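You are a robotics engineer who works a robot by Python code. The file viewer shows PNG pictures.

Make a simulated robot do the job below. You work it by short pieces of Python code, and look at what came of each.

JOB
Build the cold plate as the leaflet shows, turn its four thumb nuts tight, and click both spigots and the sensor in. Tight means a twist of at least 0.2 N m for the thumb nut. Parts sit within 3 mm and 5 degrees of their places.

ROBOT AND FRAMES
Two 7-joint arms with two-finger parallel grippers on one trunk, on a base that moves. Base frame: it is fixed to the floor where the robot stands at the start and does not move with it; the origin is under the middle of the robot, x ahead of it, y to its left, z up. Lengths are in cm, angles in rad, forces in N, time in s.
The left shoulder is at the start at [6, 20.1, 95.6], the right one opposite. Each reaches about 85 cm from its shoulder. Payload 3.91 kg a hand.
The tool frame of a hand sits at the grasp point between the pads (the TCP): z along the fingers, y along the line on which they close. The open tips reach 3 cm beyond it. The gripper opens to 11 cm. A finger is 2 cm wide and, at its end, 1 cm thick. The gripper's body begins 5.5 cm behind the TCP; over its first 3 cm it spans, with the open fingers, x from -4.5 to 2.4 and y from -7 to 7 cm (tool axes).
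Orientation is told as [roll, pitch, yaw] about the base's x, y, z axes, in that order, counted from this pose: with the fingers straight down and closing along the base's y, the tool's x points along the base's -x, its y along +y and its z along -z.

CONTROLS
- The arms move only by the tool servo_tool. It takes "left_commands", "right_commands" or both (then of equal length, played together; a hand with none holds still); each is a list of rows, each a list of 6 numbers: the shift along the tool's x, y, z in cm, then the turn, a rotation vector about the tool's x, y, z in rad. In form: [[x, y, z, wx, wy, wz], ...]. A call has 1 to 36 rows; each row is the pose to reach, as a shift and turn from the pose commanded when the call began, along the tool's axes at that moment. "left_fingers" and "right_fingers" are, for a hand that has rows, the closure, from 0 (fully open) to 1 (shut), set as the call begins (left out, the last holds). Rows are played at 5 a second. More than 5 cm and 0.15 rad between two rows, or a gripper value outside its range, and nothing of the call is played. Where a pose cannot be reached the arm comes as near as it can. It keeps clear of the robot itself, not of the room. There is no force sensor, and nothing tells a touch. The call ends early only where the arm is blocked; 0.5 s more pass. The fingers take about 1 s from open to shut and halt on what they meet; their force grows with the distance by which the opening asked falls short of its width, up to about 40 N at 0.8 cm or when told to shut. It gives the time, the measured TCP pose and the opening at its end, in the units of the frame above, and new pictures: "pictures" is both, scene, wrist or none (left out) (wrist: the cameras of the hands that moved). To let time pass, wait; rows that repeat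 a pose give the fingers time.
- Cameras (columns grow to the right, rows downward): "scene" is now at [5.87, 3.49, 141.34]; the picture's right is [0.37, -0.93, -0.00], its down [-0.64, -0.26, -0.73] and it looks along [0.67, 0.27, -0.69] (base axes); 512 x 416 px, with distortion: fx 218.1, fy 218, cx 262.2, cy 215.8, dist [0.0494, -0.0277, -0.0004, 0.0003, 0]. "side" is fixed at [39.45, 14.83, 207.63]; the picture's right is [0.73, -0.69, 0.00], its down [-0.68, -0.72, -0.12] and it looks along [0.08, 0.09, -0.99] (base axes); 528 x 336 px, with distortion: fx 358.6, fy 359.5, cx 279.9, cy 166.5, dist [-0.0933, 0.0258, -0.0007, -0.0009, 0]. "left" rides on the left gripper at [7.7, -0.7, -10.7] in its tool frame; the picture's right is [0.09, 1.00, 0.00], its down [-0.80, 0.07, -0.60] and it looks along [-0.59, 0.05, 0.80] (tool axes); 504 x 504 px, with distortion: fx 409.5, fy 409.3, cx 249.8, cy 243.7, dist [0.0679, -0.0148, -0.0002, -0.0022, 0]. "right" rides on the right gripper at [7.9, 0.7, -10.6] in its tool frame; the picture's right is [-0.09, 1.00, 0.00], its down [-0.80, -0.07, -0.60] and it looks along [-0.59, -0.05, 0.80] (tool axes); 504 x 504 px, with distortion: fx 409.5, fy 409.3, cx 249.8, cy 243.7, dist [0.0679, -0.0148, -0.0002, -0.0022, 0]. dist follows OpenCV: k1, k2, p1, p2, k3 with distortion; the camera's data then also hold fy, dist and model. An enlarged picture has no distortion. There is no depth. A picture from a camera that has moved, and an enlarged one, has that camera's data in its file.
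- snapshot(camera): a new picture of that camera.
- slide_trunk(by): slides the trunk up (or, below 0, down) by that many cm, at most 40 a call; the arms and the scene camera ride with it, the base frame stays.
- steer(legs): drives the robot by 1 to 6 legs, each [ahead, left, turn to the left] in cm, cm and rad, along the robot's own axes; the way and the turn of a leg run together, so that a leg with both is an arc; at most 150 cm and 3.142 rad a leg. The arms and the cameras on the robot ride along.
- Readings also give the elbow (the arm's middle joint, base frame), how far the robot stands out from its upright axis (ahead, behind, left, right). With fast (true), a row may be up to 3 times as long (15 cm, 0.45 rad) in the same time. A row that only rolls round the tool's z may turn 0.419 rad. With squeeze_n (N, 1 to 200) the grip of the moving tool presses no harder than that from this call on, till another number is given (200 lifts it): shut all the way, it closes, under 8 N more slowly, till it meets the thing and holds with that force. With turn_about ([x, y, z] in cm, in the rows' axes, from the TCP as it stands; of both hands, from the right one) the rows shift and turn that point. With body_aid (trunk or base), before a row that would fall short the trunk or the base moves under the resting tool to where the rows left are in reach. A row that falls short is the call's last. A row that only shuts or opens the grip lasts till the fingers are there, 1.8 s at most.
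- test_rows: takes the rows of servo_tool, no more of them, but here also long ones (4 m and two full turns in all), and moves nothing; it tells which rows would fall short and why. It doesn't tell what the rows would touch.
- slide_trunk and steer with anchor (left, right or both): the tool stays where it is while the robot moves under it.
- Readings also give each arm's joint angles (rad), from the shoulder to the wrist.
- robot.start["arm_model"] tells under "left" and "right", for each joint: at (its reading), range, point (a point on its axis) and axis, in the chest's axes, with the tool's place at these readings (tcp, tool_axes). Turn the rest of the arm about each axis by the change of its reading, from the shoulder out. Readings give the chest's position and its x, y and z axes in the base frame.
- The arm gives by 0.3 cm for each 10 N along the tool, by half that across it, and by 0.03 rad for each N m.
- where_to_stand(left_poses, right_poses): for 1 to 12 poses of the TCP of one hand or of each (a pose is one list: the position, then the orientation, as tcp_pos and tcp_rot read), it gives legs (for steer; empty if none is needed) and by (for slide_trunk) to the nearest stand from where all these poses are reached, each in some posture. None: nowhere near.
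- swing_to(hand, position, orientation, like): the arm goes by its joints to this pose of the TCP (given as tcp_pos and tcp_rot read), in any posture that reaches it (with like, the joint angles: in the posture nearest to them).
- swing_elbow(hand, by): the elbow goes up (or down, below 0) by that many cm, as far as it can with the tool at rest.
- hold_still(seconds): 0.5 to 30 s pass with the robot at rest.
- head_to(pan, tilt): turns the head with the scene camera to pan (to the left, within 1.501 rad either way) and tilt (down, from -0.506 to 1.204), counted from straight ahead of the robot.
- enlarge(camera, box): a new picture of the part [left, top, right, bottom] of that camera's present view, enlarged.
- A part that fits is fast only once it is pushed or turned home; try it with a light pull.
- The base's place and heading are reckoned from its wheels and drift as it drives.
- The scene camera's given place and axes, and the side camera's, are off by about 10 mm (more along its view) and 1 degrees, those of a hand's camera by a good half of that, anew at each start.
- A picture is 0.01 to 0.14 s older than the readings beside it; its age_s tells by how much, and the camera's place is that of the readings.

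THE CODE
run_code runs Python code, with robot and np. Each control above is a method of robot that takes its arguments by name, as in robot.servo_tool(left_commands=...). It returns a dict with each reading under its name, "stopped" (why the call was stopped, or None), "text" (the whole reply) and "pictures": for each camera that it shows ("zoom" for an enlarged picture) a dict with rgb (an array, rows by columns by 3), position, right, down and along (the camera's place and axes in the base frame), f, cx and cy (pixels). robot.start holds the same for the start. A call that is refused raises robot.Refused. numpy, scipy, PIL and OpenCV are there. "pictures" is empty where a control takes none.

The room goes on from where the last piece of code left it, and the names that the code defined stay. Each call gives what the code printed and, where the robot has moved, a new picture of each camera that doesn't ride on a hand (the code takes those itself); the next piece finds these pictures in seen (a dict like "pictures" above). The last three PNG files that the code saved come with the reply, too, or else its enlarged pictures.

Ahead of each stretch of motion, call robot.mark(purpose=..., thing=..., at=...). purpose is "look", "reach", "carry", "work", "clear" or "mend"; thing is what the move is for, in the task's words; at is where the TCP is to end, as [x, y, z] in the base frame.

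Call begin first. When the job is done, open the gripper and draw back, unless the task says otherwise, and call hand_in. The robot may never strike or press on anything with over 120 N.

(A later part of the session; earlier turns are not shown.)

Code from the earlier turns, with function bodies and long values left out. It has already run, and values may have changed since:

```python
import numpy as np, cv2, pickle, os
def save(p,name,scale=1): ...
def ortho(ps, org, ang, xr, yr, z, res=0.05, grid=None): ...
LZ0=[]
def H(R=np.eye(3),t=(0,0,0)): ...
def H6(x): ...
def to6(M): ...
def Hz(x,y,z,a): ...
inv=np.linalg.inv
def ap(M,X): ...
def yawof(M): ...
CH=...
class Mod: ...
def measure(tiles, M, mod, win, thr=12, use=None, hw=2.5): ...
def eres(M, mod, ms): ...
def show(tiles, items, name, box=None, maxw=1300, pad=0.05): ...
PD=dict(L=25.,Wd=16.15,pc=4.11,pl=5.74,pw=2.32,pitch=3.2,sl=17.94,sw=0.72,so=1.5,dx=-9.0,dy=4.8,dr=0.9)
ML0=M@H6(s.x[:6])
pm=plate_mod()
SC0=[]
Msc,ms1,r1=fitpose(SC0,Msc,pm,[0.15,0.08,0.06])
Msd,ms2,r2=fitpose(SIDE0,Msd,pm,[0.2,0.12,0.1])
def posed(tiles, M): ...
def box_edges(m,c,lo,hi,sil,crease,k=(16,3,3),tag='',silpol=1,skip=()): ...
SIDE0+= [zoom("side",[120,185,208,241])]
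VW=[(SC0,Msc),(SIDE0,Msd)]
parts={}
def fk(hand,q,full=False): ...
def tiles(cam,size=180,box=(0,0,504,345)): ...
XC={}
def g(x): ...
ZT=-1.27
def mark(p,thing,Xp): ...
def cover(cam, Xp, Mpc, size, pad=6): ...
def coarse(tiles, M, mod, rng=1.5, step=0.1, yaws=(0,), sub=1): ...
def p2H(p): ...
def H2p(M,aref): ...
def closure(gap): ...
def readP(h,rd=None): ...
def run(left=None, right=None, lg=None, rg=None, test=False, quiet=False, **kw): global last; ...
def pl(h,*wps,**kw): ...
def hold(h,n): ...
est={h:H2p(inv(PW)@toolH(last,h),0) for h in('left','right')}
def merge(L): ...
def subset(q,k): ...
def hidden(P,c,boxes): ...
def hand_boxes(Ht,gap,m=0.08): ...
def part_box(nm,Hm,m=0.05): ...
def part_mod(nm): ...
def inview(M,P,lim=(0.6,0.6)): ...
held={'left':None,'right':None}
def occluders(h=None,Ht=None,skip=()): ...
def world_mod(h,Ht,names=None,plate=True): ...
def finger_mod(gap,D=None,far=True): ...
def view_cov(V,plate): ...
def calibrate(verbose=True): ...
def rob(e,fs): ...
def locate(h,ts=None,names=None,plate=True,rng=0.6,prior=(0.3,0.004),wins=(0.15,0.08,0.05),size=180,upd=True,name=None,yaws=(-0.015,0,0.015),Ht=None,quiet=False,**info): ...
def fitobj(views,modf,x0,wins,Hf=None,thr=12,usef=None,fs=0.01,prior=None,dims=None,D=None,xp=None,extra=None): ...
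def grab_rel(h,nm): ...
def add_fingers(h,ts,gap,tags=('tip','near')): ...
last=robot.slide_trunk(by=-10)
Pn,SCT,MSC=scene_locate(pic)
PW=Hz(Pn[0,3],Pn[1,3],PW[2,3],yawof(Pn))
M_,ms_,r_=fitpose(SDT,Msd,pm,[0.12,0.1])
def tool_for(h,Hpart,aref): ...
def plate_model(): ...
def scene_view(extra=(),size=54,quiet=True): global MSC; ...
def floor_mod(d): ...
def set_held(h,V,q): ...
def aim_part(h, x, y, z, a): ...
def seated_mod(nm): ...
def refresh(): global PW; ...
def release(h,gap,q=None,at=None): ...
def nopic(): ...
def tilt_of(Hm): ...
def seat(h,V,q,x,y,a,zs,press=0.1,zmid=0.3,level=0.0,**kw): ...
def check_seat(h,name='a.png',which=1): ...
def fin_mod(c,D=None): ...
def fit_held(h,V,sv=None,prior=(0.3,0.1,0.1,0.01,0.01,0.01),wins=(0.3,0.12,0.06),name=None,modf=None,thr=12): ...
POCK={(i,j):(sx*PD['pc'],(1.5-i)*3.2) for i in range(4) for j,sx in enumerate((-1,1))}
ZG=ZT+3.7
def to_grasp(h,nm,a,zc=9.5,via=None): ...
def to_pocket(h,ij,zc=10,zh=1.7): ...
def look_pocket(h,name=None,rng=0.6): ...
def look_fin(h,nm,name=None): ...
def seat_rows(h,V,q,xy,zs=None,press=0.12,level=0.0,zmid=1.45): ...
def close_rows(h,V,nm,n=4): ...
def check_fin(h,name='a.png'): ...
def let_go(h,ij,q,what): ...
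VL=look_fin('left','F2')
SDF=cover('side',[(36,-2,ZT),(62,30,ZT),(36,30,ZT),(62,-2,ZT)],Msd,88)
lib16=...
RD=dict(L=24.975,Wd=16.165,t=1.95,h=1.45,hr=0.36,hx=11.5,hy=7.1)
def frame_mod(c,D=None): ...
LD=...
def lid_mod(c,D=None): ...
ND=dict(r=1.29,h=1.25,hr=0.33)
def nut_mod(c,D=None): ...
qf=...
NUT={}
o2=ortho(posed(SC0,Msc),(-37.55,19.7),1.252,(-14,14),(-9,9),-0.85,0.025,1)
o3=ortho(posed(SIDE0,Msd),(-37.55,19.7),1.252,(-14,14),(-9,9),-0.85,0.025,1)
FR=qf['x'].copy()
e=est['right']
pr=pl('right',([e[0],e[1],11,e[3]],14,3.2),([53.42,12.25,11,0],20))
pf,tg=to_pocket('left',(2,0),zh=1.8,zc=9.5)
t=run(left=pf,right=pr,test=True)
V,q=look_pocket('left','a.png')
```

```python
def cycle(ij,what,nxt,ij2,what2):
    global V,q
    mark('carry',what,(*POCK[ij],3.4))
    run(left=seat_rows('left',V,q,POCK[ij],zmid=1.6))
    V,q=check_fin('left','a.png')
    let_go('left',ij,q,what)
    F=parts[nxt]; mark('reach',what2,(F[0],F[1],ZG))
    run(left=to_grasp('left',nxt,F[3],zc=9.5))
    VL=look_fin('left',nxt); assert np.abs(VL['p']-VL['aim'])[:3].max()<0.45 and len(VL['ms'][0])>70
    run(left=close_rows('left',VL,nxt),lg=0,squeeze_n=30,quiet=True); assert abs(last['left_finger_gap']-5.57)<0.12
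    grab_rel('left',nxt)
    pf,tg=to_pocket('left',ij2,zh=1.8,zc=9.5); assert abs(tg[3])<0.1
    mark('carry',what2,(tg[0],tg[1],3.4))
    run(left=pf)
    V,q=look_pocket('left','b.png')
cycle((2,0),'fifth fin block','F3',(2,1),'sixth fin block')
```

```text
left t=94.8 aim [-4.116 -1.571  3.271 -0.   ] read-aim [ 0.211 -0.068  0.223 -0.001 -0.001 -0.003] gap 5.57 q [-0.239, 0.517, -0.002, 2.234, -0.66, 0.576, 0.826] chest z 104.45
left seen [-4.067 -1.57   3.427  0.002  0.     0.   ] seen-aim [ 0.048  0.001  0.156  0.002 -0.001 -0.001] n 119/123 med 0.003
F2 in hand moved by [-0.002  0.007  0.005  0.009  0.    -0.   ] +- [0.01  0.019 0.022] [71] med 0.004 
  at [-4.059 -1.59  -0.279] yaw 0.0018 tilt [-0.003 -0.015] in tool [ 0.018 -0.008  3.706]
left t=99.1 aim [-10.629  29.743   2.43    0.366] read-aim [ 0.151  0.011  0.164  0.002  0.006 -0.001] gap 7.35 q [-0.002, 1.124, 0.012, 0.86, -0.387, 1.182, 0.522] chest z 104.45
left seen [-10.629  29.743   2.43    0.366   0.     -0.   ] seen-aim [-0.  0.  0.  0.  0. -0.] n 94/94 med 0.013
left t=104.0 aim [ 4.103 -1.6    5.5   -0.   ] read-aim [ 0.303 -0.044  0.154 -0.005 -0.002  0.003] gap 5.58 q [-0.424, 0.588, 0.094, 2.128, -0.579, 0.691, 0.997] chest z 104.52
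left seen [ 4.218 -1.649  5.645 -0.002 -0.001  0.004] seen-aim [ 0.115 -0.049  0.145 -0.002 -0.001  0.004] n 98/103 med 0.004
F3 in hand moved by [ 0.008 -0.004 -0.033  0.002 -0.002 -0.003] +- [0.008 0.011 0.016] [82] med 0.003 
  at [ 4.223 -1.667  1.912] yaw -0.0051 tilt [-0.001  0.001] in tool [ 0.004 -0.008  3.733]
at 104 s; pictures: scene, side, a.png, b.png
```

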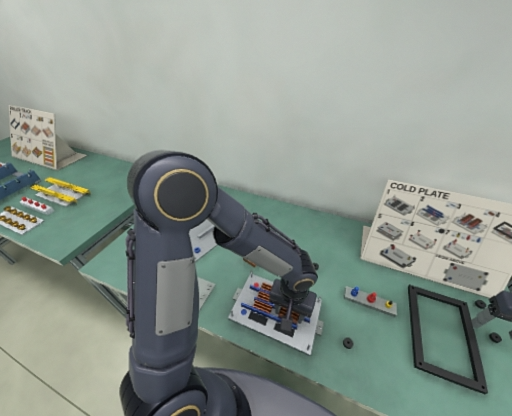

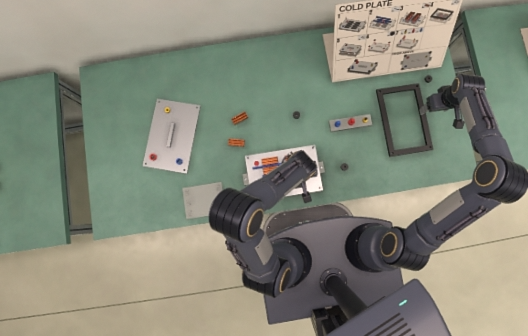

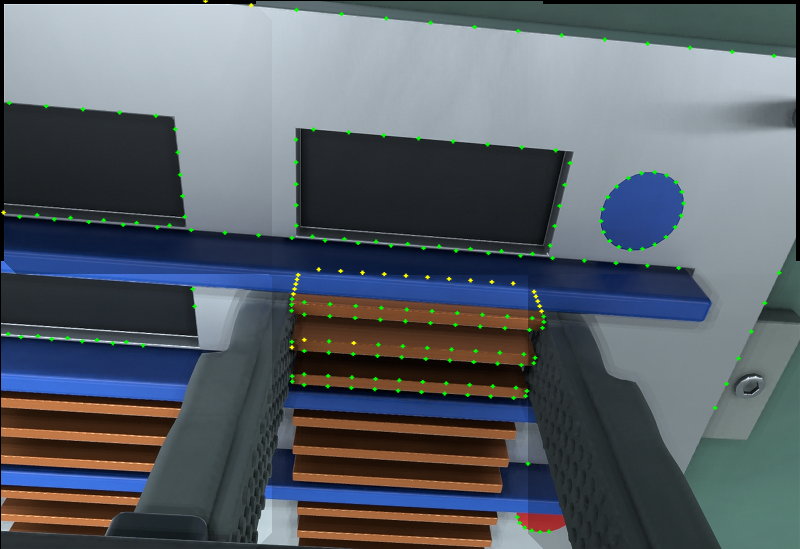

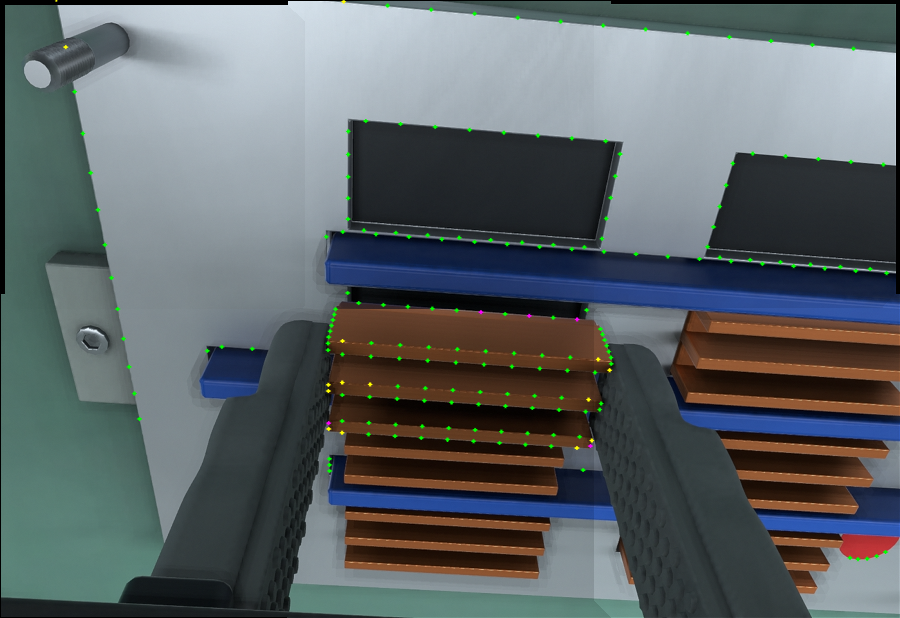

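```python
import scipy.optimize as so
def least_squares(f,x0,**kw):
    x0=np.array(x0,float)
    if np.linalg.norm(x0)<0.05 and 'bounds' not in kw:
        s=so.least_squares(lambda d:f(x0+d),np.zeros(len(x0)),**kw); s.x=s.x+x0; return s
    return so.least_squares(f,x0,**kw)
cycle((2,1),'sixth fin block','F4',(3,1),'seventh fin block')
```

```text
left t=105.3 aim [ 4.097 -1.582  3.293  0.003] read-aim [-0.035 -0.057  0.181 -0.002  0.002 -0.004] gap 5.58 q [-0.428, 0.648, 0.054, 2.136, -0.621, 0.614, 1.03] chest z 104.53
left seen [ 4.051 -1.538  3.431  0.003  0.     0.001] seen-aim [-0.046  0.044  0.137 -0.     0.001 -0.003] n 82/86 med 0.005
F3 in hand moved by [-0.005 -0.002  0.006 -0.     0.001  0.001] +- [0.01  0.017 0.019] [67] med 0.002 
  at [ 4.055 -1.547 -0.296] yaw 0.0011 tilt [-0.001 -0.001] in tool [ 0.006 -0.004  3.727]
left t=109.7 aim [-12.37   21.849   2.43    0.332] read-aim [-0.009 -0.034  0.114 -0.004  0.008 -0.005] gap 7.36 q [0.03, 0.888, 0.002, 1.323, -0.429, 0.958, 0.55] chest z 104.53
left seen [-12.502  21.895   2.44    0.331   0.001  -0.001] seen-aim [-0.132  0.046  0.01  -0.001  0.001 -0.001] n 94/94 med 0.002
left t=114.1 aim [ 4.103 -4.8    5.5    0.   ] read-aim [ 0.11  -0.159 -0.036 -0.001 -0.003 -0.005] gap 5.59 q [-0.482, 0.552, 0.086, 2.224, -0.597, 0.644, 1.086] chest z 104.44
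left seen [ 4.243 -4.746  5.447  0.001 -0.004 -0.004] seen-aim [ 0.14   0.054 -0.053  0.001 -0.004 -0.004] n 77/78 med 0.003
F4 in hand moved by [ 0.008 -0.003  0.015  0.002 -0.001 -0.007] +- [0.008 0.012 0.016] [74] med 0.003 
  at [ 4.237 -4.734  1.762] yaw -0.0060 tilt [ 0.003 -0.006] in tool [ 0.003 -0.008  3.685]
at 114 s; pictures: scene, side, a.png, b.png
```

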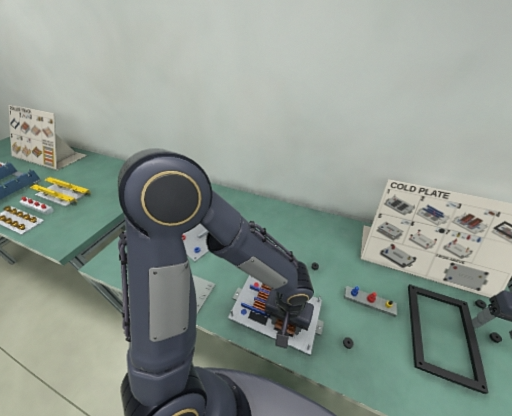

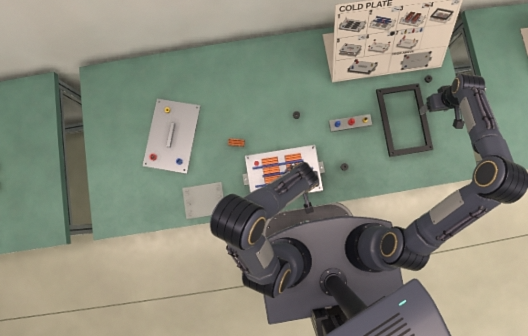

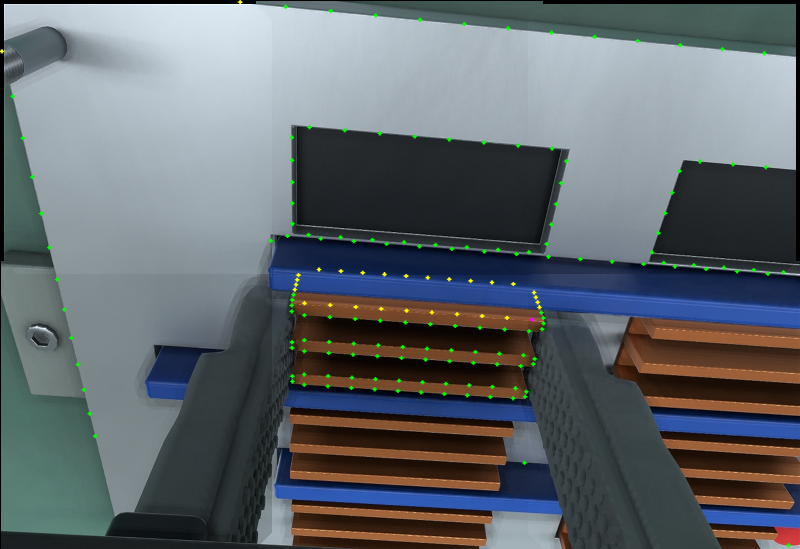

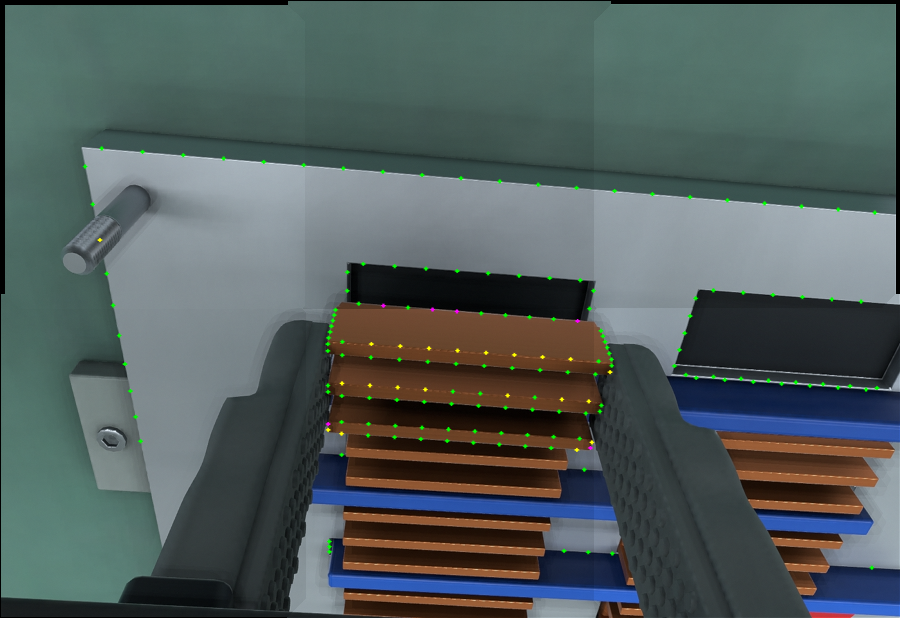

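```python
STUDV=(tiles('left',84,(20,85,104,169)),V['M'].copy()); save(STUDV[0][0],'c.png',2)
cycle((3,1),'seventh fin block','F5',(3,0),'eighth fin block')
```

```text
left t=115.3 aim [ 4.109 -4.812  3.245  0.007] read-aim [ 0.031 -0.112  0.179  0.003  0.005  0.001] gap 5.59 q [-0.494, 0.613, 0.044, 2.238, -0.642, 0.565, 1.127] chest z 104.45
left seen [ 4.138 -4.796  3.384  0.01  -0.003 -0.005] seen-aim [ 0.029  0.016  0.139  0.003  0.001 -0.   ] n 47/48 med 0.001
F4 in hand moved by [ 0.001 -0.005  0.013  0.001  0.    -0.   ] +- [0.007 0.013 0.016] [71] med 0.002 
  at [ 4.135 -4.787 -0.288] yaw 0.0033 tilt [ 0.002 -0.008] in tool [ 0.008 -0.009  3.672]
left t=119.0 aim [-14.85   13.285   2.43   -0.247] read-aim [ 0.018 -0.193 -0.186 -0.003  0.005 -0.003] gap 7.34 q [0.136, 0.689, 0.065, 1.7, -0.55, 0.796, 0.059] chest z 104.64
left seen [-14.867  13.241   2.266  -0.244   0.001  -0.002] seen-aim [-0.016 -0.043 -0.164  0.004  0.001 -0.002] n 94/94 med 0.002
left t=122.9 aim [-4.103 -4.8    5.5   -0.   ] read-aim [ 0.034 -0.195  0.154 -0.002  0.004  0.001] gap 5.55 q [-0.251, 0.394, 0.044, 2.328, -0.628, 0.618, 0.841] chest z 104.64
left seen [-4.182 -4.865  5.655 -0.001  0.005  0.001] seen-aim [-0.078 -0.065  0.155 -0.001  0.005  0.001] n 71/72 med 0.004
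F5 in hand moved by [ 0.004  0.049 -0.055 -0.001  0.001 -0.004] +- [0.008 0.011 0.016] [70] med 0.004 
  at [-4.158 -4.821  1.9  ] yaw -0.0047 tilt [-0.004  0.003] in tool [-0.049 -0.004  3.755]
at 123 s; pictures: scene, side, c.png, a.png, b.png
```

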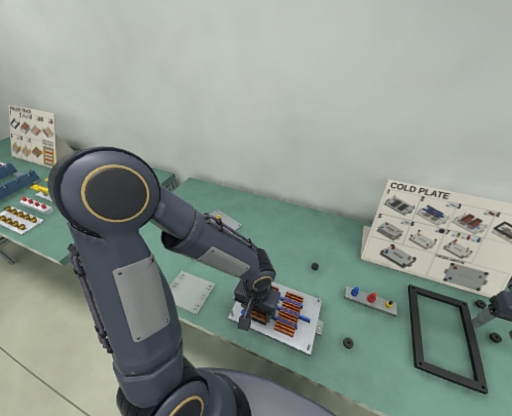

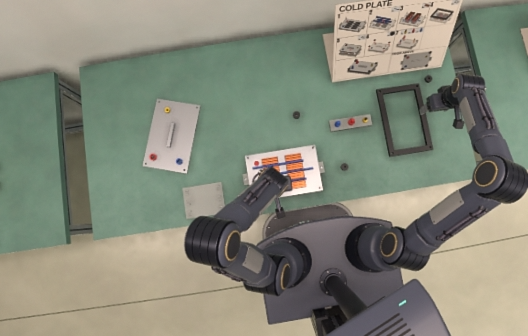

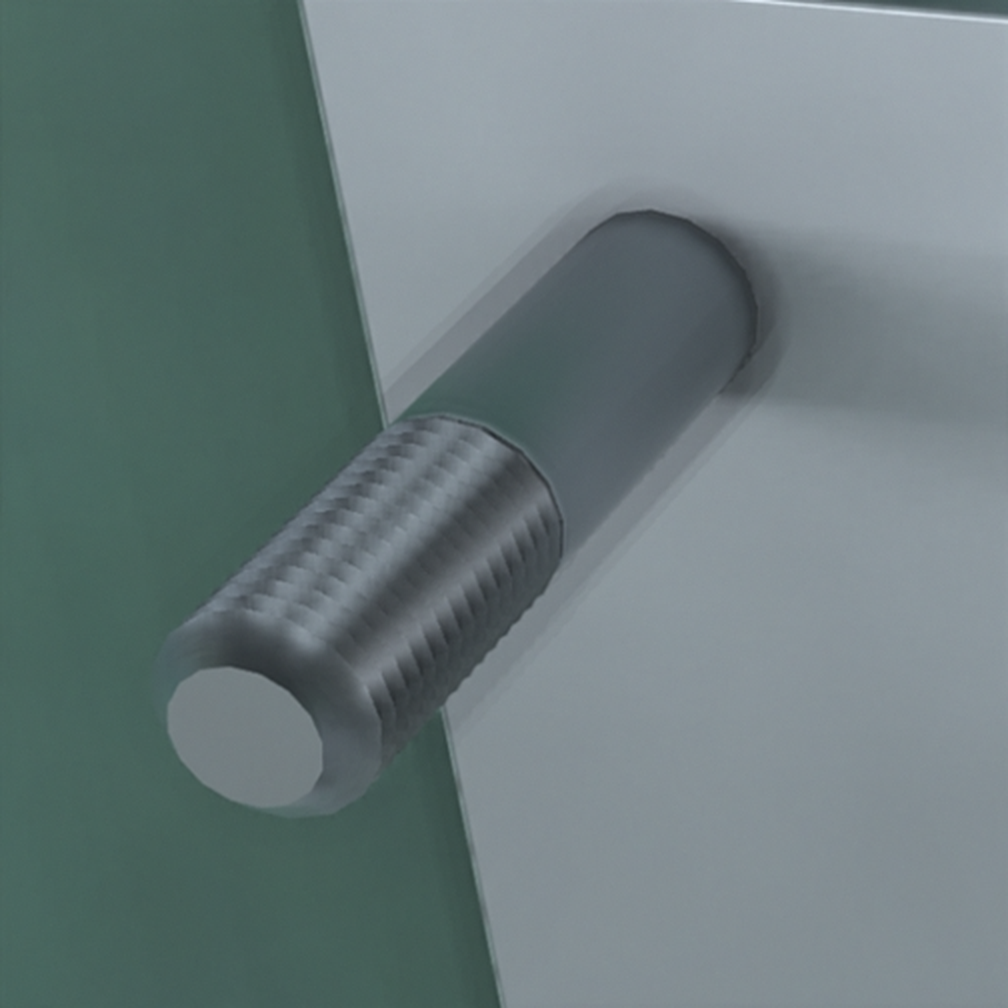

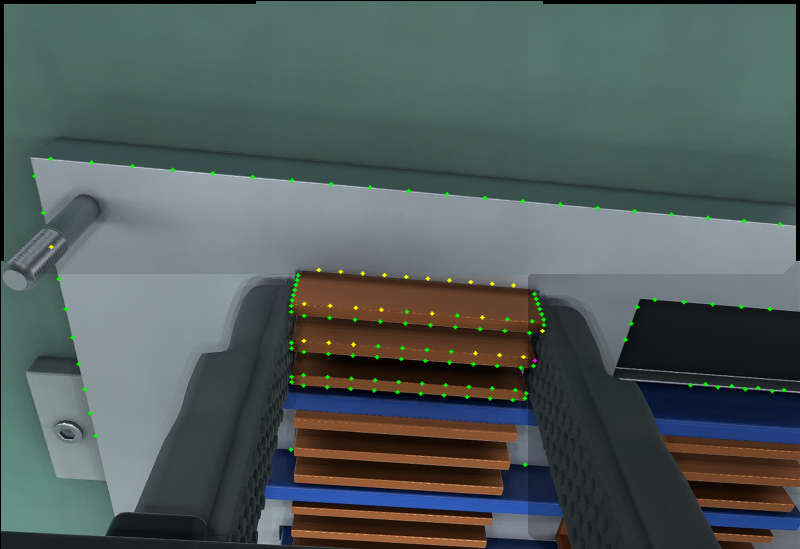

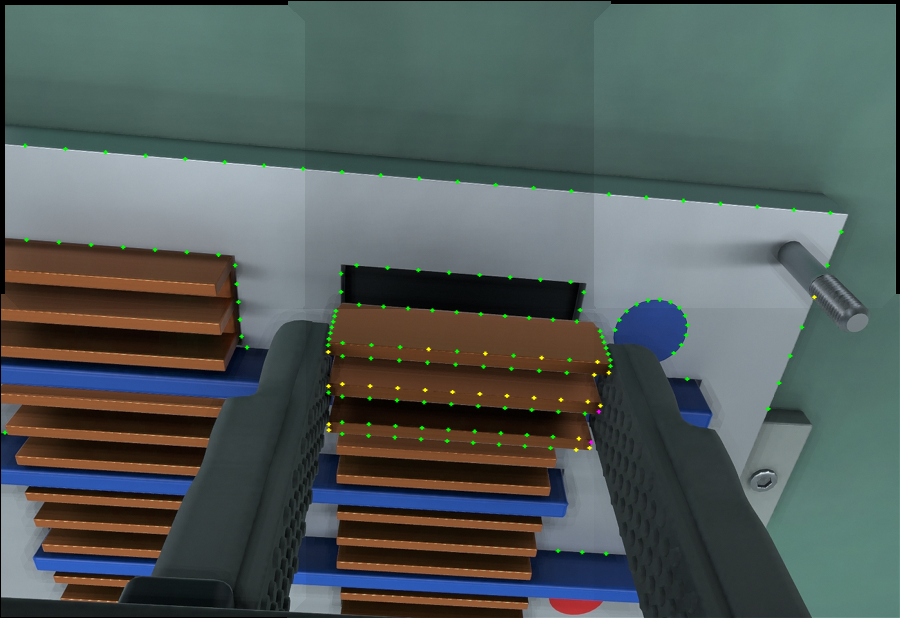

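```python
mark('carry','eighth fin block',(*POCK[3,0],3.4))
run(left=seat_rows('left',V,q,POCK[3,0],zmid=1.6))
V,q=check_fin('left','a.png'); qlast=q
refresh()
# generic helpers for the big parts
def locate_on(h,Hobj,modf,ts=None,rng=0.5,prior=(0.3,0.004),wins=(0.2,0.1,0.05),name=None,thr=8,size=180,boxes=(),yawp=0.02):
    ts=ts or tiles(h,size,(0,0,504,345 if h=='left' else 300)); Ht=p2H(est[h]); Xi=inv(XC[h]); x=np.zeros(6)
    def wm(T_):
        c=(T_@XC[h])[:3,3]; m=merge([(Hobj,modf(ap(inv(Hobj),c),None),'')])
        return subset(m,inview(inv(T_@XC[h]),m.P)&~hidden(m.P,c,hand_boxes(T_,last[h+'_finger_gap'])+list(boxes)))
    if rng:
        m=wm(Ht); Cc=H(t=m.P.mean(0)); M=inv(Ht@XC[h]); Dh,sc=coarse(ts,M@Cc,merge([(inv(Cc),m,'')]),rng,max(0.04,rng/14),(-0.015,0,0.015)); x=to6(inv(Ht)@inv(M@Cc@Dh@inv(Cc))@Xi)
    pr=np.r_[np.ones(3)*prior[0],prior[1],prior[1],yawp]
    for w in wins:
        m=wm(Ht@H6(x)); ms=measure(ts,Xi@inv(Ht@H6(x)),m,w,thr); k=np.sqrt(min(1,40/len(ms[0])))
        s=least_squares(lambda x:np.r_[k*rob(eres(Xi@inv(Ht@H6(x)),m,ms),max(0.01,w/5)),x/pr],x); x=s.x
    Tn=Ht@H6(x); M=Xi@inv(Tn); r=eres(M,m,ms); p=H2p(Tn,est[h][3])
    print(h,'seen',p,'seen-aim',p-est[h],'n %d/%d med %.3f'%(len(r),len(m.P),np.median(abs(r))),'sd',np.sqrt(np.diag(inv(s.jac.T@s.jac)))[:3])
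    if name: show(ts,[(M,m,ms)],name,maxw=1000)
    return dict(h=h,ts=ts,M=M,T=Tn,aim=est[h].copy(),rd=last,mod=m,ms=ms,p=p)
print('read',readP('right'))
VR=locate_on('right',Hz(*FR),frame_mod,name='b.png')
```

```text
left t=124.0 aim [-4.126 -4.844  3.315  0.004] read-aim [ 0.141 -0.044  0.149 -0.008 -0.    -0.   ] gap 5.56 q [-0.264, 0.471, -0.003, 2.339, -0.696, 0.532, 0.895] chest z 104.56
left seen [-4.143 -4.825  3.481 -0.003  0.01   0.003] seen-aim [-0.017  0.019  0.165 -0.007  0.004  0.002] n 43/43 med 0.002
F5 in hand moved by [-0.001  0.001  0.011  0.006  0.001  0.001] +- [0.007 0.013 0.015] [66] med 0.002 
  at [-4.104 -4.787 -0.264] yaw -0.0061 tilt [-0.008 -0.001] in tool [-0.051 -0.003  3.745]
left [-0.429 -0.568 -0.204  0.005  0.003  0.005] +- [0.022 0.021 0.038 0.001 0.001 0.001] pos [  8.238  -1.178 -10.525]
right [ 0.254  0.837  0.839 -0.007  0.001 -0.009] +- [0.022 0.024 0.034 0.001 0.001 0.001] pos [  6.71    0.853 -10.423]
{'w': np.float64(0.973), 'w2': np.float64(0.957), 'dl': np.float64(0.083)} {0: array([49.865, 23.653, 83.389, -0.596]), 1: array([49.997, 23.758, 83.389, -0.599]), 2: array([49.891, 23.902, 83.389, -0.605])}
  left plate [-4.155  1.414  5.662 -0.001] seen-read [ 0.001  0.01  -0.03  -0.001 -0.002  0.002]
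  right plate [ 3.997  1.566  5.478 -0.005] seen-read [ 0.017  0.01  -0.013 -0.001  0.003  0.001]
  left plate [-4.073 -1.507  5.417  0.001] seen-read [-0.075  0.08  -0.014  0.001  0.001  0.001]
  left plate [ 4.219 -1.672  5.677 -0.003] seen-read [-0.121 -0.086  0.015  0.001  0.002 -0.001]
  left plate [ 4.245 -4.77   5.478  0.   ] seen-read [ 0.093  0.131  0.007  0.    -0.001 -0.001]
  left plate [-4.181 -4.889  5.687 -0.002] seen-read [-0.05   0.059  0.025 -0.001  0.001 -0.001]
read [53.488 12.198 10.711  0.004 -0.002 -0.008]
right seen [53.372 12.31  10.944  0.004 -0.002 -0.003] seen-aim [-0.048  0.06  -0.056  0.004 -0.002 -0.003] n 61/68 med 0.005 sd [0.047 0.028 0.034]
at 124 s; pictures: scene, side, a.png, b.png
```

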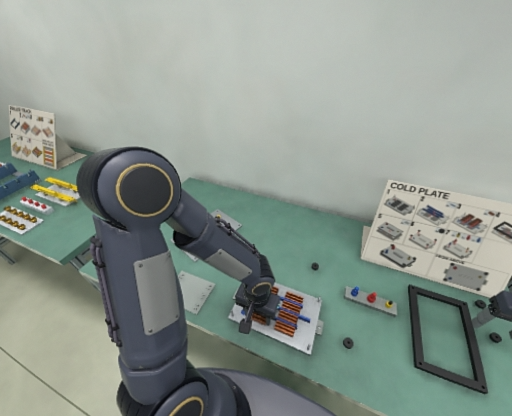

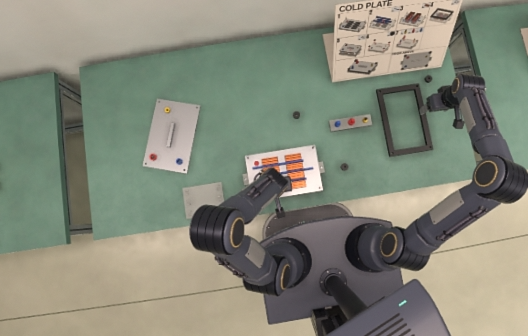

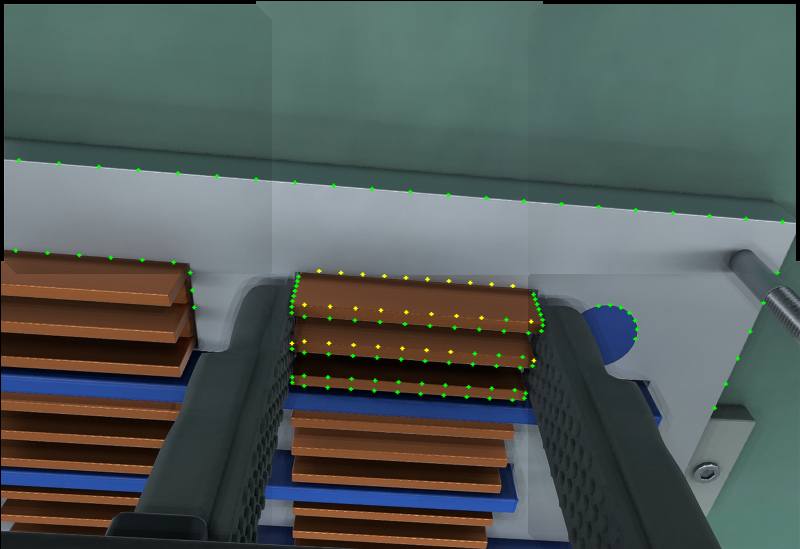

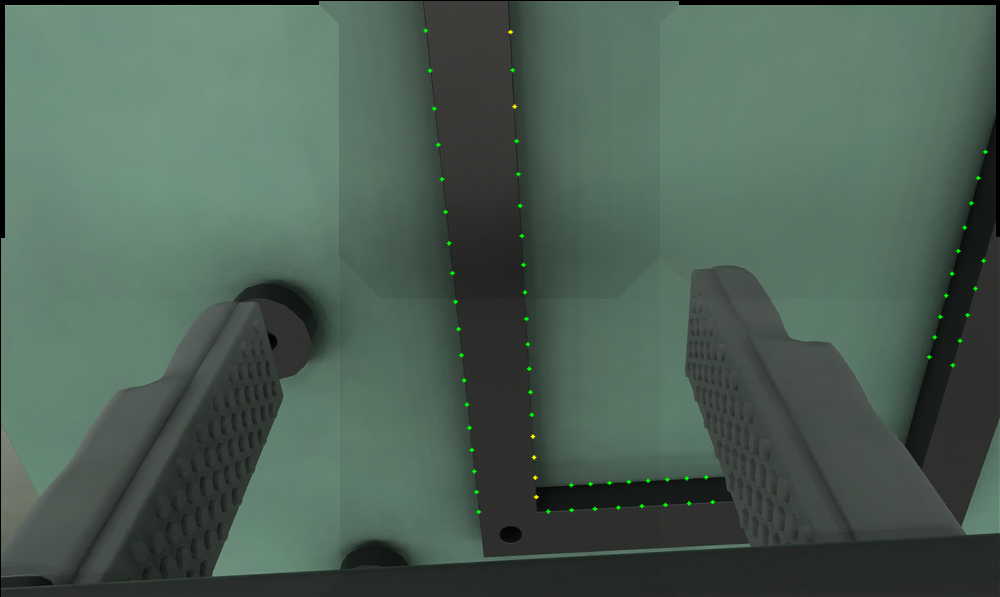

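```python
LD.update(h=0.4,hl=8.8,hw=1.12,hh=2.1,rh=1.25,rr=1.2,ri=0.72,yy=3.2,yr=0.9,yi=0.42,br=1.08,bi=0.62)
def lid_mod(c,D=None):
    D=D or LD;m=Mod();L,Wd,h=D['L'],D['Wd'],D['h']
    m.rect(0,0,L,Wd,h,1,'lum',(30,20),'out')
    for sx in(-1,1):
        for sy in(-1,1): m.circ(sx*D['hx'],sy*D['hy'],h,D['hr'],-1,'lum',10,'hole')
    m.rect(0,0,D['hl'],D['hw'],D['hh'],1,'lum',(12,3),'han',0)
    m.circ(D['rx'],D['ry'],D['rh'],D['rr'],1,'red',16,'redo');m.circ(D['rx'],D['ry'],D['rh'],D['ri'],-1,'r',12,'redi')
    m.circ(D['rx'],-D['ry'],D['rh'],D['br'],1,'blue',16,'bluo');m.circ(D['rx'],-D['ry'],D['rh'],D['bi'],-1,'b',12,'blui')
    m.circ(D['yx'],D['yy'],D['rh'],D['yr'],1,'y',16,'yelo');m.circ(D['yx'],D['yy'],D['rh'],D['yi'],-1,'r',12,'yeli')
    return m.done()
CH['y']=lambda c:c[...,0]-c[...,2]
ql=fitobj(VW,lid_mod,(-37.58,19.68,ZT,1.247),[0.2,0.12,0.08],dims=[k for k in LD if k not in('h',)],D=LD,thr=8); print(ql['x'],{k:round(float(v),3) for k,v in ql['D'].items()},ql['n'],ql['tot'],ql['med'])
show(SC0,[ql['items'][0]],'a.png','auto',1200,0.02)
```

```text
[-37.451  19.661  -1.194   1.248] {'L': 24.915, 'Wd': 16.139, 'h': 0.4, 'hr': 0.343, 'hx': 11.466, 'hy': 7.072, 'hl': 8.816, 'hw': 1.131, 'hh': 1.914, 'rx': -8.766, 'ry': 4.788, 'rr': 1.194, 'ri': 0.731, 'rh': 1.156, 'yx': 8.769, 'yy': 3.168, 'yr': 0.901, 'yi': 0.417, 'br': 1.101, 'bi': 0.635} [210, 254] [254, 254] 0.009732875806739507
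at 124 s; pictures: a.png
```

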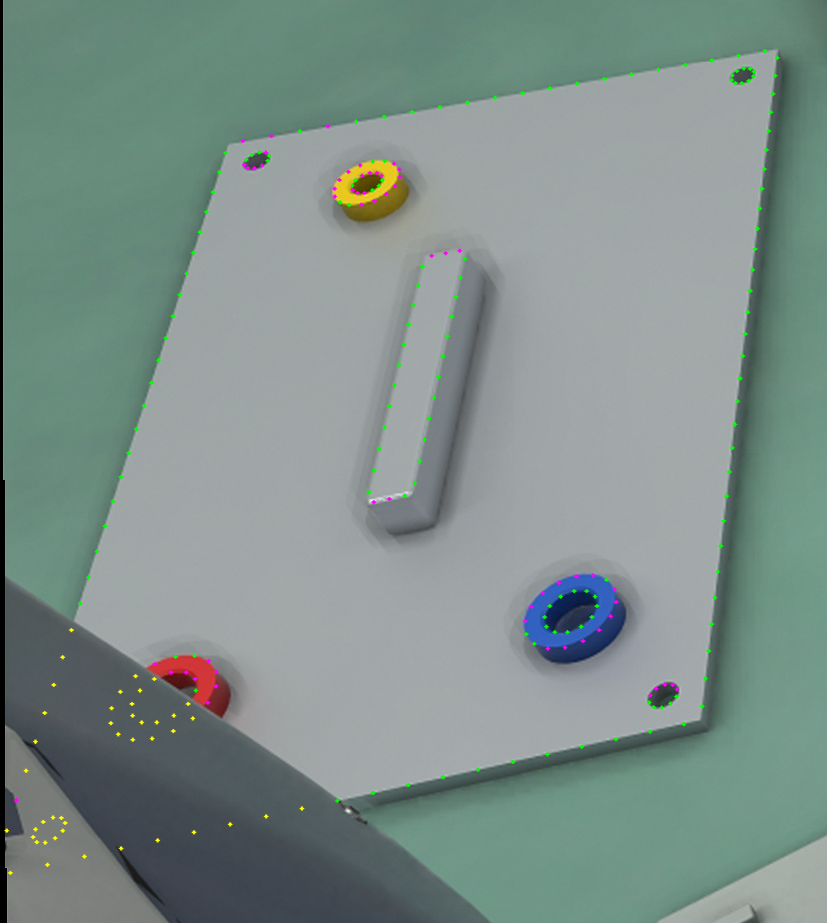

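```python
LD.update(ql['D']); LD.update(L=24.975,Wd=16.165,hx=11.497,hy=7.092,hr=0.35,rx=-8.79,ry=4.8,yx=8.79,yy=3.18,hl=8.83,h=0.42,hh=1.93,rh=1.18)
LID=ql['x'].copy(); LID[2]=ZT; aL=LID[3]-np.pi/2
let_go('left',(3,0),qlast,'eighth fin block')
e=est['left']
pf=pl('left',([e[0],e[1],11,e[3]],14,3.2),([LID[0],LID[1],12,aL],20))
est['right']=VR['p'].copy()
gf=np.r_[ap(Hz(*FR),[0,-(RD['Wd']-RD['t'])/2,0])[:2],ZT+3.27,FR[3]-np.pi/2,0,0]; print(gf)
pr=hold('right',3)+pl('right',(gf,10))
t=run(left=pf,right=pr,test=True); assert 'every row' in t['text']
mark('reach','frame',gf)
run(left=pf,right=pr,rg=3.8)
VR=locate_on('right',Hz(*FR),frame_mod,name='a.png',prior=(0.1,0.004),rng=0.3)
sv=scene_view(quiet=False); show(sv[0],[],'b.png',maxw=1000)
```

```text
[53.418 12.248  2.    -0.     0.     0.   ]
test: every row is in reach
left t=128.9 aim [-37.451  19.661  12.     -0.323] read-aim [ 0.023 -0.029  0.051  0.004 -0.001  0.003] gap 7.32 q [0.429, 0.742, 0.04, 0.983, -0.365, 1.29, -0.646] chest z 104.49
right t=128.9 aim [53.418 12.248  2.    -0.   ] read-aim [ 0.009 -0.031 -0.009  0.002 -0.003 -0.002] gap 3.77 q [0.457, 0.66, -0.038, 1.497, -0.375, 0.852, -0.255] chest z 104.49
right seen [53.434 12.249  2.086  0.003  0.    -0.002] seen-aim [ 0.016  0.002  0.086  0.004  0.    -0.002] n 16/22 med 0.005 sd [0.1  0.01 0.04]
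scene shift [-0.086 -0.051  0.047  0.001 -0.     0.   ] 211 0.006419175777017379
at 129 s; pictures: scene, side, a.png, b.png
```

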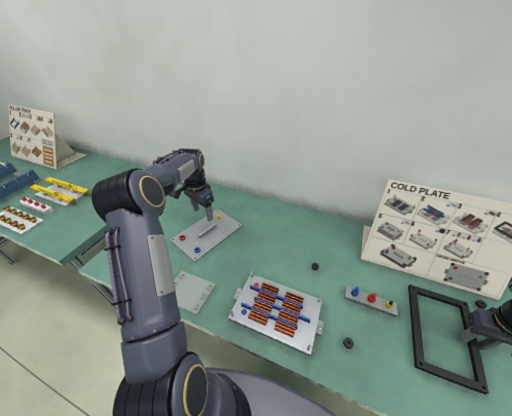

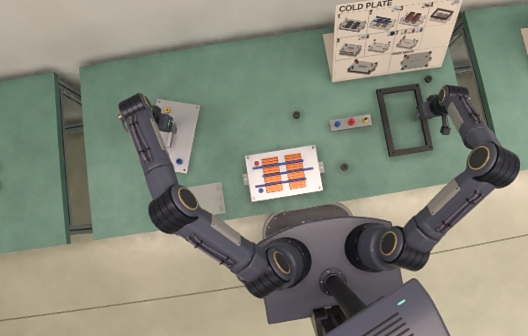

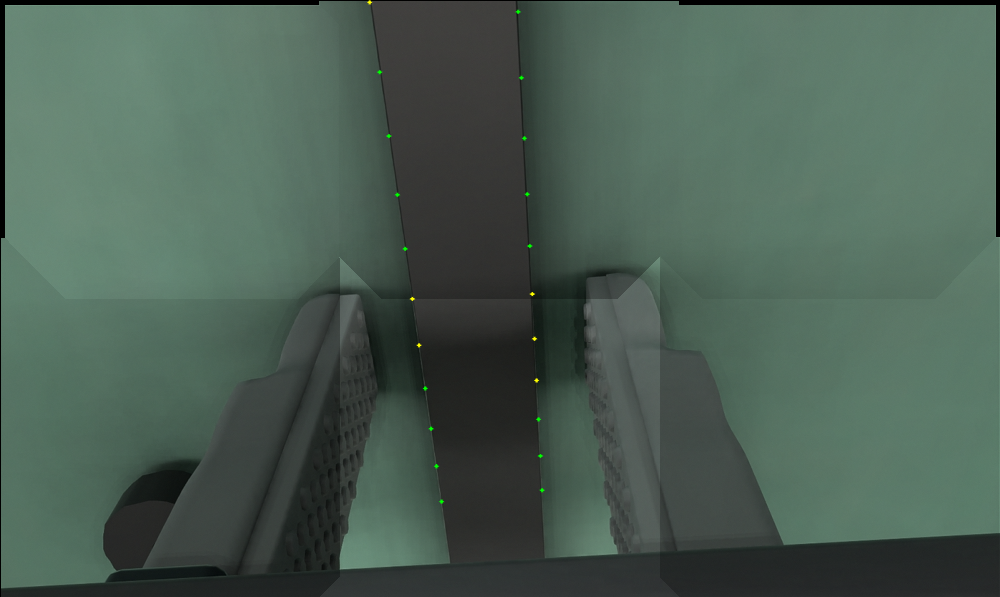

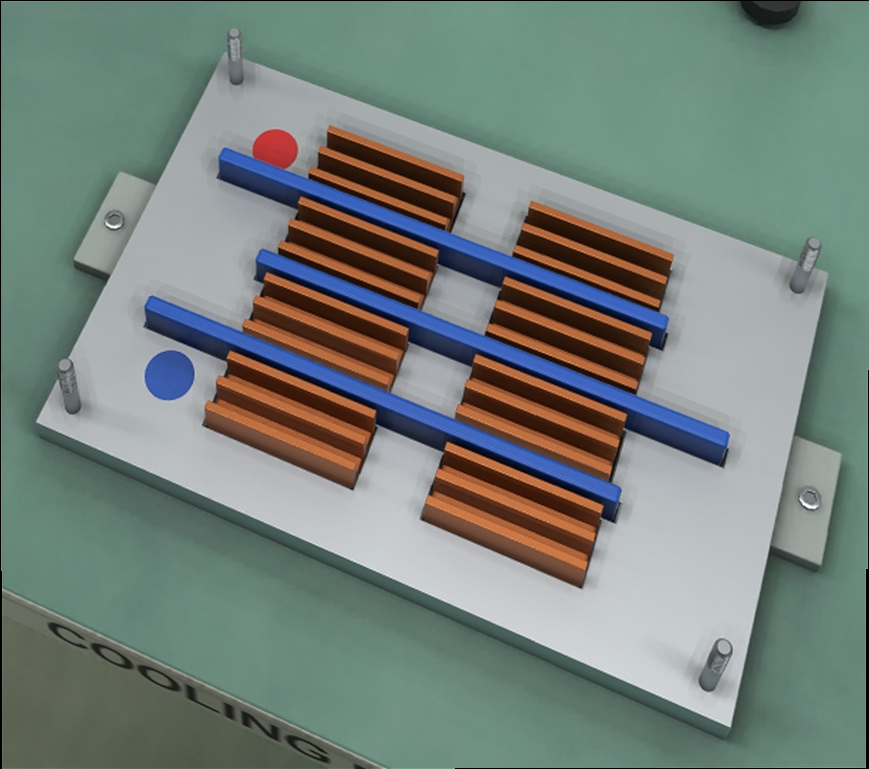

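```python
Msd_far=Msd.copy(); MSD=M_.copy()
sdt=cover('side',pm.P,MSD,88)
VW2=[sv,(sdt,MSD)]
def top_mod(nm):
    def f(c,D=None):
        m=part_mod(nm)(c,D); return subset(m,m.P[:,2]>1.6)
    return f
for k in parts:
    q_=fitobj(VW2,top_mod(k),np.zeros(6),[0.1,0.06],Hf=lambda x:Hz(*parts[k])@H6(x),prior=(0.2,0.2,0.3,0.05,0.05,0.05),thr=8)
    print(k,q_['H'][:3,3],'tilt',q_['H'][:2,2],'yaw %.3f'%yawof(q_['H']),q_['n'])
def stud_mod(c,D=None):
    m=Mod(); m.circ(0,0,0,0.2,1,'lum',12,'top',0); d=np.array(c[:2]);d=d/np.linalg.norm(d);n=np.array([-d[1],d[0],0])
    for s in(-1,1): m.seg(s*n*0.3+[0,0,-3.2],s*n*0.3+[0,0,-0.3],s*n,'lum',10,'side',0)
    return m.done()
for sx in(-1,1):
    for sy in(-1,1):
        q_=fitobj(VW2+[(LZ0,ML0)],stud_mod,(sx*11.5,sy*7.1,3.42),[0.07,0.05],Hf=lambda x:H(t=x),thr=6); print(q_['x'],q_['n'],round(q_['med'],3))
nopic()
```

```text
A [-1.523  3.176 -0.359] tilt [-0.001  0.051] yaw 0.000 [86, 79]
C [ 1.472 -0.065 -0.347] tilt [-0.002  0.066] yaw 0.001 [86, 73]
B [-1.52  -3.26  -0.368] tilt [-0.002  0.076] yaw 0.000 [86, 63]
F1 [-4.052  4.83  -0.351] tilt [0.003 0.004] yaw 0.002 [65, 72]
F8 [ 4.136  4.792 -0.349] tilt [-0.     0.006] yaw -0.006 [69, 67]
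F7 [-4.025  1.629 -0.33 ] tilt [0.003 0.002] yaw -0.002 [71, 68]
F6 [ 4.132  1.591 -0.317] tilt [0.    0.004] yaw 0.002 [71, 67]
F2 [-4.015 -1.582 -0.328] tilt [ 0.001 -0.   ] yaw 0.005 [53, 68]
F3 [ 4.055 -1.54  -0.293] tilt [0.003 0.   ] yaw 0.003 [50, 68]
F4 [ 4.138 -4.768 -0.336] tilt [-0.003  0.004] yaw 0.005 [72, 66]
F5 [-4.04  -4.755 -0.352] tilt [0.005 0.014] yaw 0.008 [72, 66]
[-11.51   -7.115   3.519] [30, 29, 27] 0.012
[-11.505   7.096   3.448] [24, 32, 28] 0.015
[11.522 -7.089  3.427] [28, 32, 29] 0.012
[11.505  7.127  3.432] [28, 32, 32] 0.02
at 129 s; pictures: a.png
```

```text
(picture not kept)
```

```python
est['right']=VR['p'].copy()
run(right=hold('right',1),rg=0,squeeze_n=200)
held['right']=('ring',inv(p2H(est['right']))@Hz(*FR))
e=est['right']; mark('carry','frame',(e[0],e[1],6))
run(right=pl('right',([e[0],e[1],6,e[3]],8)))
def fit_big(h,modf,views,prior=(0.3,0.3,0.5,0.05,0.05,0.02),wins=(0.5,0.25,0.12,0.07),H0=None,thr=8,name=None,boxes=(),dims=None,D=None,xp=None):
    H0=p2H(est[h])@held[h][1] if H0 is None else H0
    B=list(boxes)
    for hh in est: B+=hand_boxes(p2H(est[hh]),last[hh+'_finger_gap'],0.15)+arm_boxes(hh)
    def usef(M,m,i):
        Hp=inv(views[i][1])@M; c=inv(views[i][1])[:3,3]
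        return ~hidden(ap(Hp,m.P),c,[b for b in B if not hidden(c[None],c+1e-3,[b])[0]])
    q=fitobj(views,modf,np.zeros(6),wins,Hf=lambda x:H0@H6(x),usef=usef,prior=prior,thr=thr,dims=dims,D=D)
    print('moved by',q['x'],'+-',q['sd'][:6],q['n'],q['tot'],'med %.3f'%q['med'],'\n  at',q['H'][:3,3],'yaw %.4f'%yawof(q['H']),'tilt',q['H'][:2,2])
    if name:
        for i,(t,M) in enumerate(views):
            if i<len(name) and name[i]: show(t,[q['items'][i]],name[i],'auto',1100,0.02)
    return q
def arm_boxes(h):
    ch=inv(PW)@H(np.array(last['chest axes']).T,last['chest position']); Tt,pts=fk(h,last[h+'_joint angles'],True)
    S,E,Wr=[ap(ch,pts[i][0]) for i in(1,3,5)]; T_=p2H(est[h]); out=[(T_,(-5,-5,-26),(5,5,-8.5))]
    for a,b,r in((S,E,6),(E,Wr,4.8)):
        d=b-a;L=np.linalg.norm(d);z=d/L;x=np.cross([0,0,1],z);x/=np.linalg.norm(x);out.append((H(np.c_[x,np.cross(z,x),z],a),(-r,-r,-r),(r,r,L+r*0.5)))
    return out
pts=ap(p2H(est['right'])@held['right'][1],frame_mod((0,0,50)).P)
sv=scene_view(); sct=cover('scene',pts,MSC,80); sdt=cover('side',pts,Msd_far,88)
q=fit_big('right',frame_mod,[(sct,MSC),(sdt,Msd_far)],name=['a.png','b.png'])
```

```text
right t=129.7 aim [53.434 12.249  2.086  0.003] read-aim [ 0.066  0.09  -0.074 -0.002 -0.003  0.001] gap 1.9 q [0.456, 0.661, -0.038, 1.492, -0.375, 0.857, -0.255] chest z 104.5
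right t=130.8 aim [53.434 12.249  6.     0.003] read-aim [-0.003  0.067 -0.139 -0.002  0.005  0.002] gap 1.9 q [0.428, 0.586, -0.037, 1.485, -0.37, 0.941, -0.253] chest z 104.49
moved by [ 0.019 -0.027 -0.057 -0.011  0.006 -0.002] +- [0.008 0.01  0.018 0.001 0.001 0.001] [249, 248] [308, 308] med 0.008 
  at [46.327 12.264  2.588] yaw 1.5682 tilt [-0.011  0.008]
at 131 s; pictures: scene, side, a.png, b.png
```

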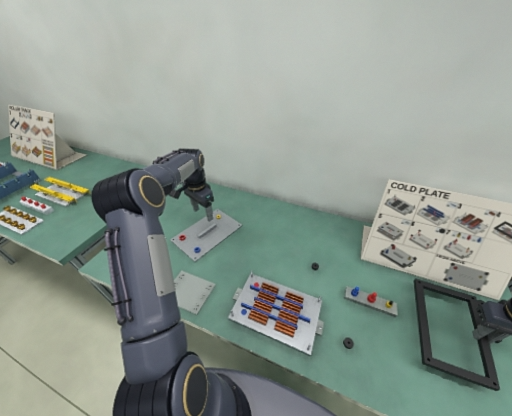

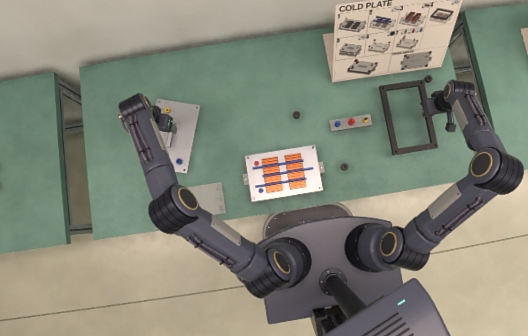

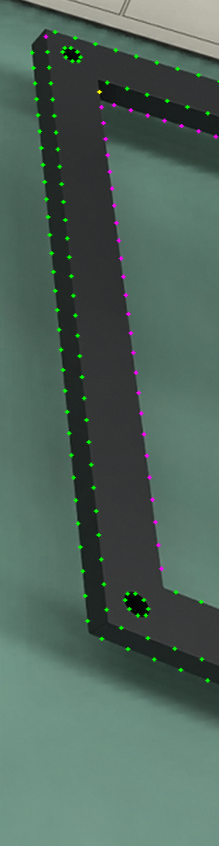

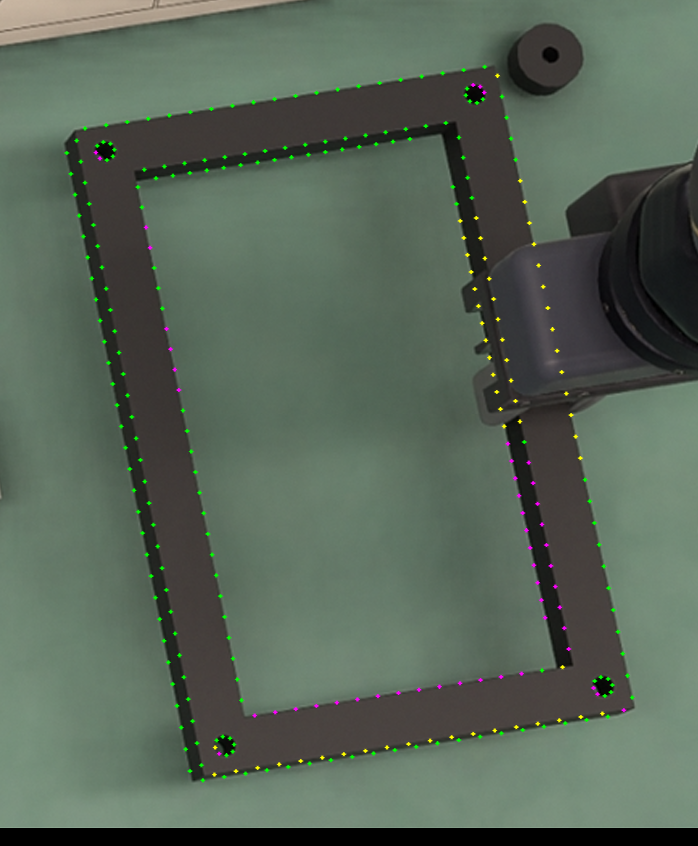

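```python
held['right']=('ring',inv(p2H(est['right']))@q['H'])
def aim_big(h,Ht_obj,aref): return H2p(Ht_obj@inv(held[h][1]),aref)
tg=aim_big('right',Hz(0,0,4.3,np.pi),np.pi/2); print(tg)
e=est['right']
pr=pl('right',([e[0],e[1]-0.5,11.5,e[3]],10,3.5),([tg[0]+1,tg[1],11.5,*tg[3:]],16,3),(tg,7),acc=30,wmax=0.55)
t=run(right=pr,test=True); assert 'every row' in t['text']
mark('carry','frame',(tg[0],tg[1],3.4))
run(right=pr)
def plate_out():
    m=Mod(); m.rect(0,0,PD['L'],PD['Wd'],0,1,'lum',(30,20),'out'); m.circ(PD['dx'],PD['dy'],0,PD['dr'],1,'red',20,'red');m.circ(PD['dx'],-PD['dy'],0,PD['dr'],1,'blue',20,'blue'); return m.done()
def ring_boxes(Hm,m=0.1):
    L,Wd,t,h=RD['L']/2+m,RD['Wd']/2+m,RD['t']+2*m,RD['h']+m
    return [(Hm,(-L,Wd-t,-m),(L,Wd,h)),(Hm,(-L,-Wd,-m),(L,-Wd+t,h)),(Hm,(-L,-Wd,-m),(-L+t,Wd,h)),(Hm,(L-t,-Wd,-m),(L,Wd,h))]
_occ0=occluders; STATIC=[]
def occluders(h=None,Ht=None,skip=()):
    B=_occ0(h,Ht,skip)+list(STATIC)
    for hh in est:
        T_=Ht if hh==h else p2H(est[hh])
        if held[hh] and held[hh][0]=='ring': B+=ring_boxes(T_@held[hh][1],0.3)
        if held[hh] and held[hh][0]=='lid': B.append((T_@held[hh][1],(-12.8,-8.4,-0.2),(12.8,8.4,0.7)))
        if hh!=h: B+=arm_boxes(hh)
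    return B
sv=scene_view(extra=[ap(Hz(0,0,6,0),pm.P)],quiet=False); sdt=cover('side',np.vstack([pm.P,pm.P*1.05+[0,0,6]]),MSD,88)
q=fit_big('right',frame_mod,[sv,(sdt,MSD)],name=['a.png','b.png'])
```

```text
[ 0.022  7.143  7.635  1.577 -0.011 -0.008]
test: every row is in reach
right t=136.6 aim [0.022 7.143 7.635 1.577] read-aim [ 0.064  0.401 -0.144 -0.006  0.002  0.003] gap 1.9 q [-0.438, 0.981, 0.384, 1.485, -0.665, 1.073, -0.435] chest z 104.52
scene shift [ 0.115 -0.024 -0.011 -0.     0.    -0.   ] 98 0.003800241312032967
moved by [-0.042 -0.292 -0.057  0.007 -0.007 -0.005] +- [0.006 0.008 0.019 0.002 0.002 0.001] [248, 187] [304, 304] med 0.012 
  at [0.042 0.292 4.243] yaw 3.1371 tilt [0.007 0.007]
at 137 s; pictures: scene, side, a.png, b.png
```

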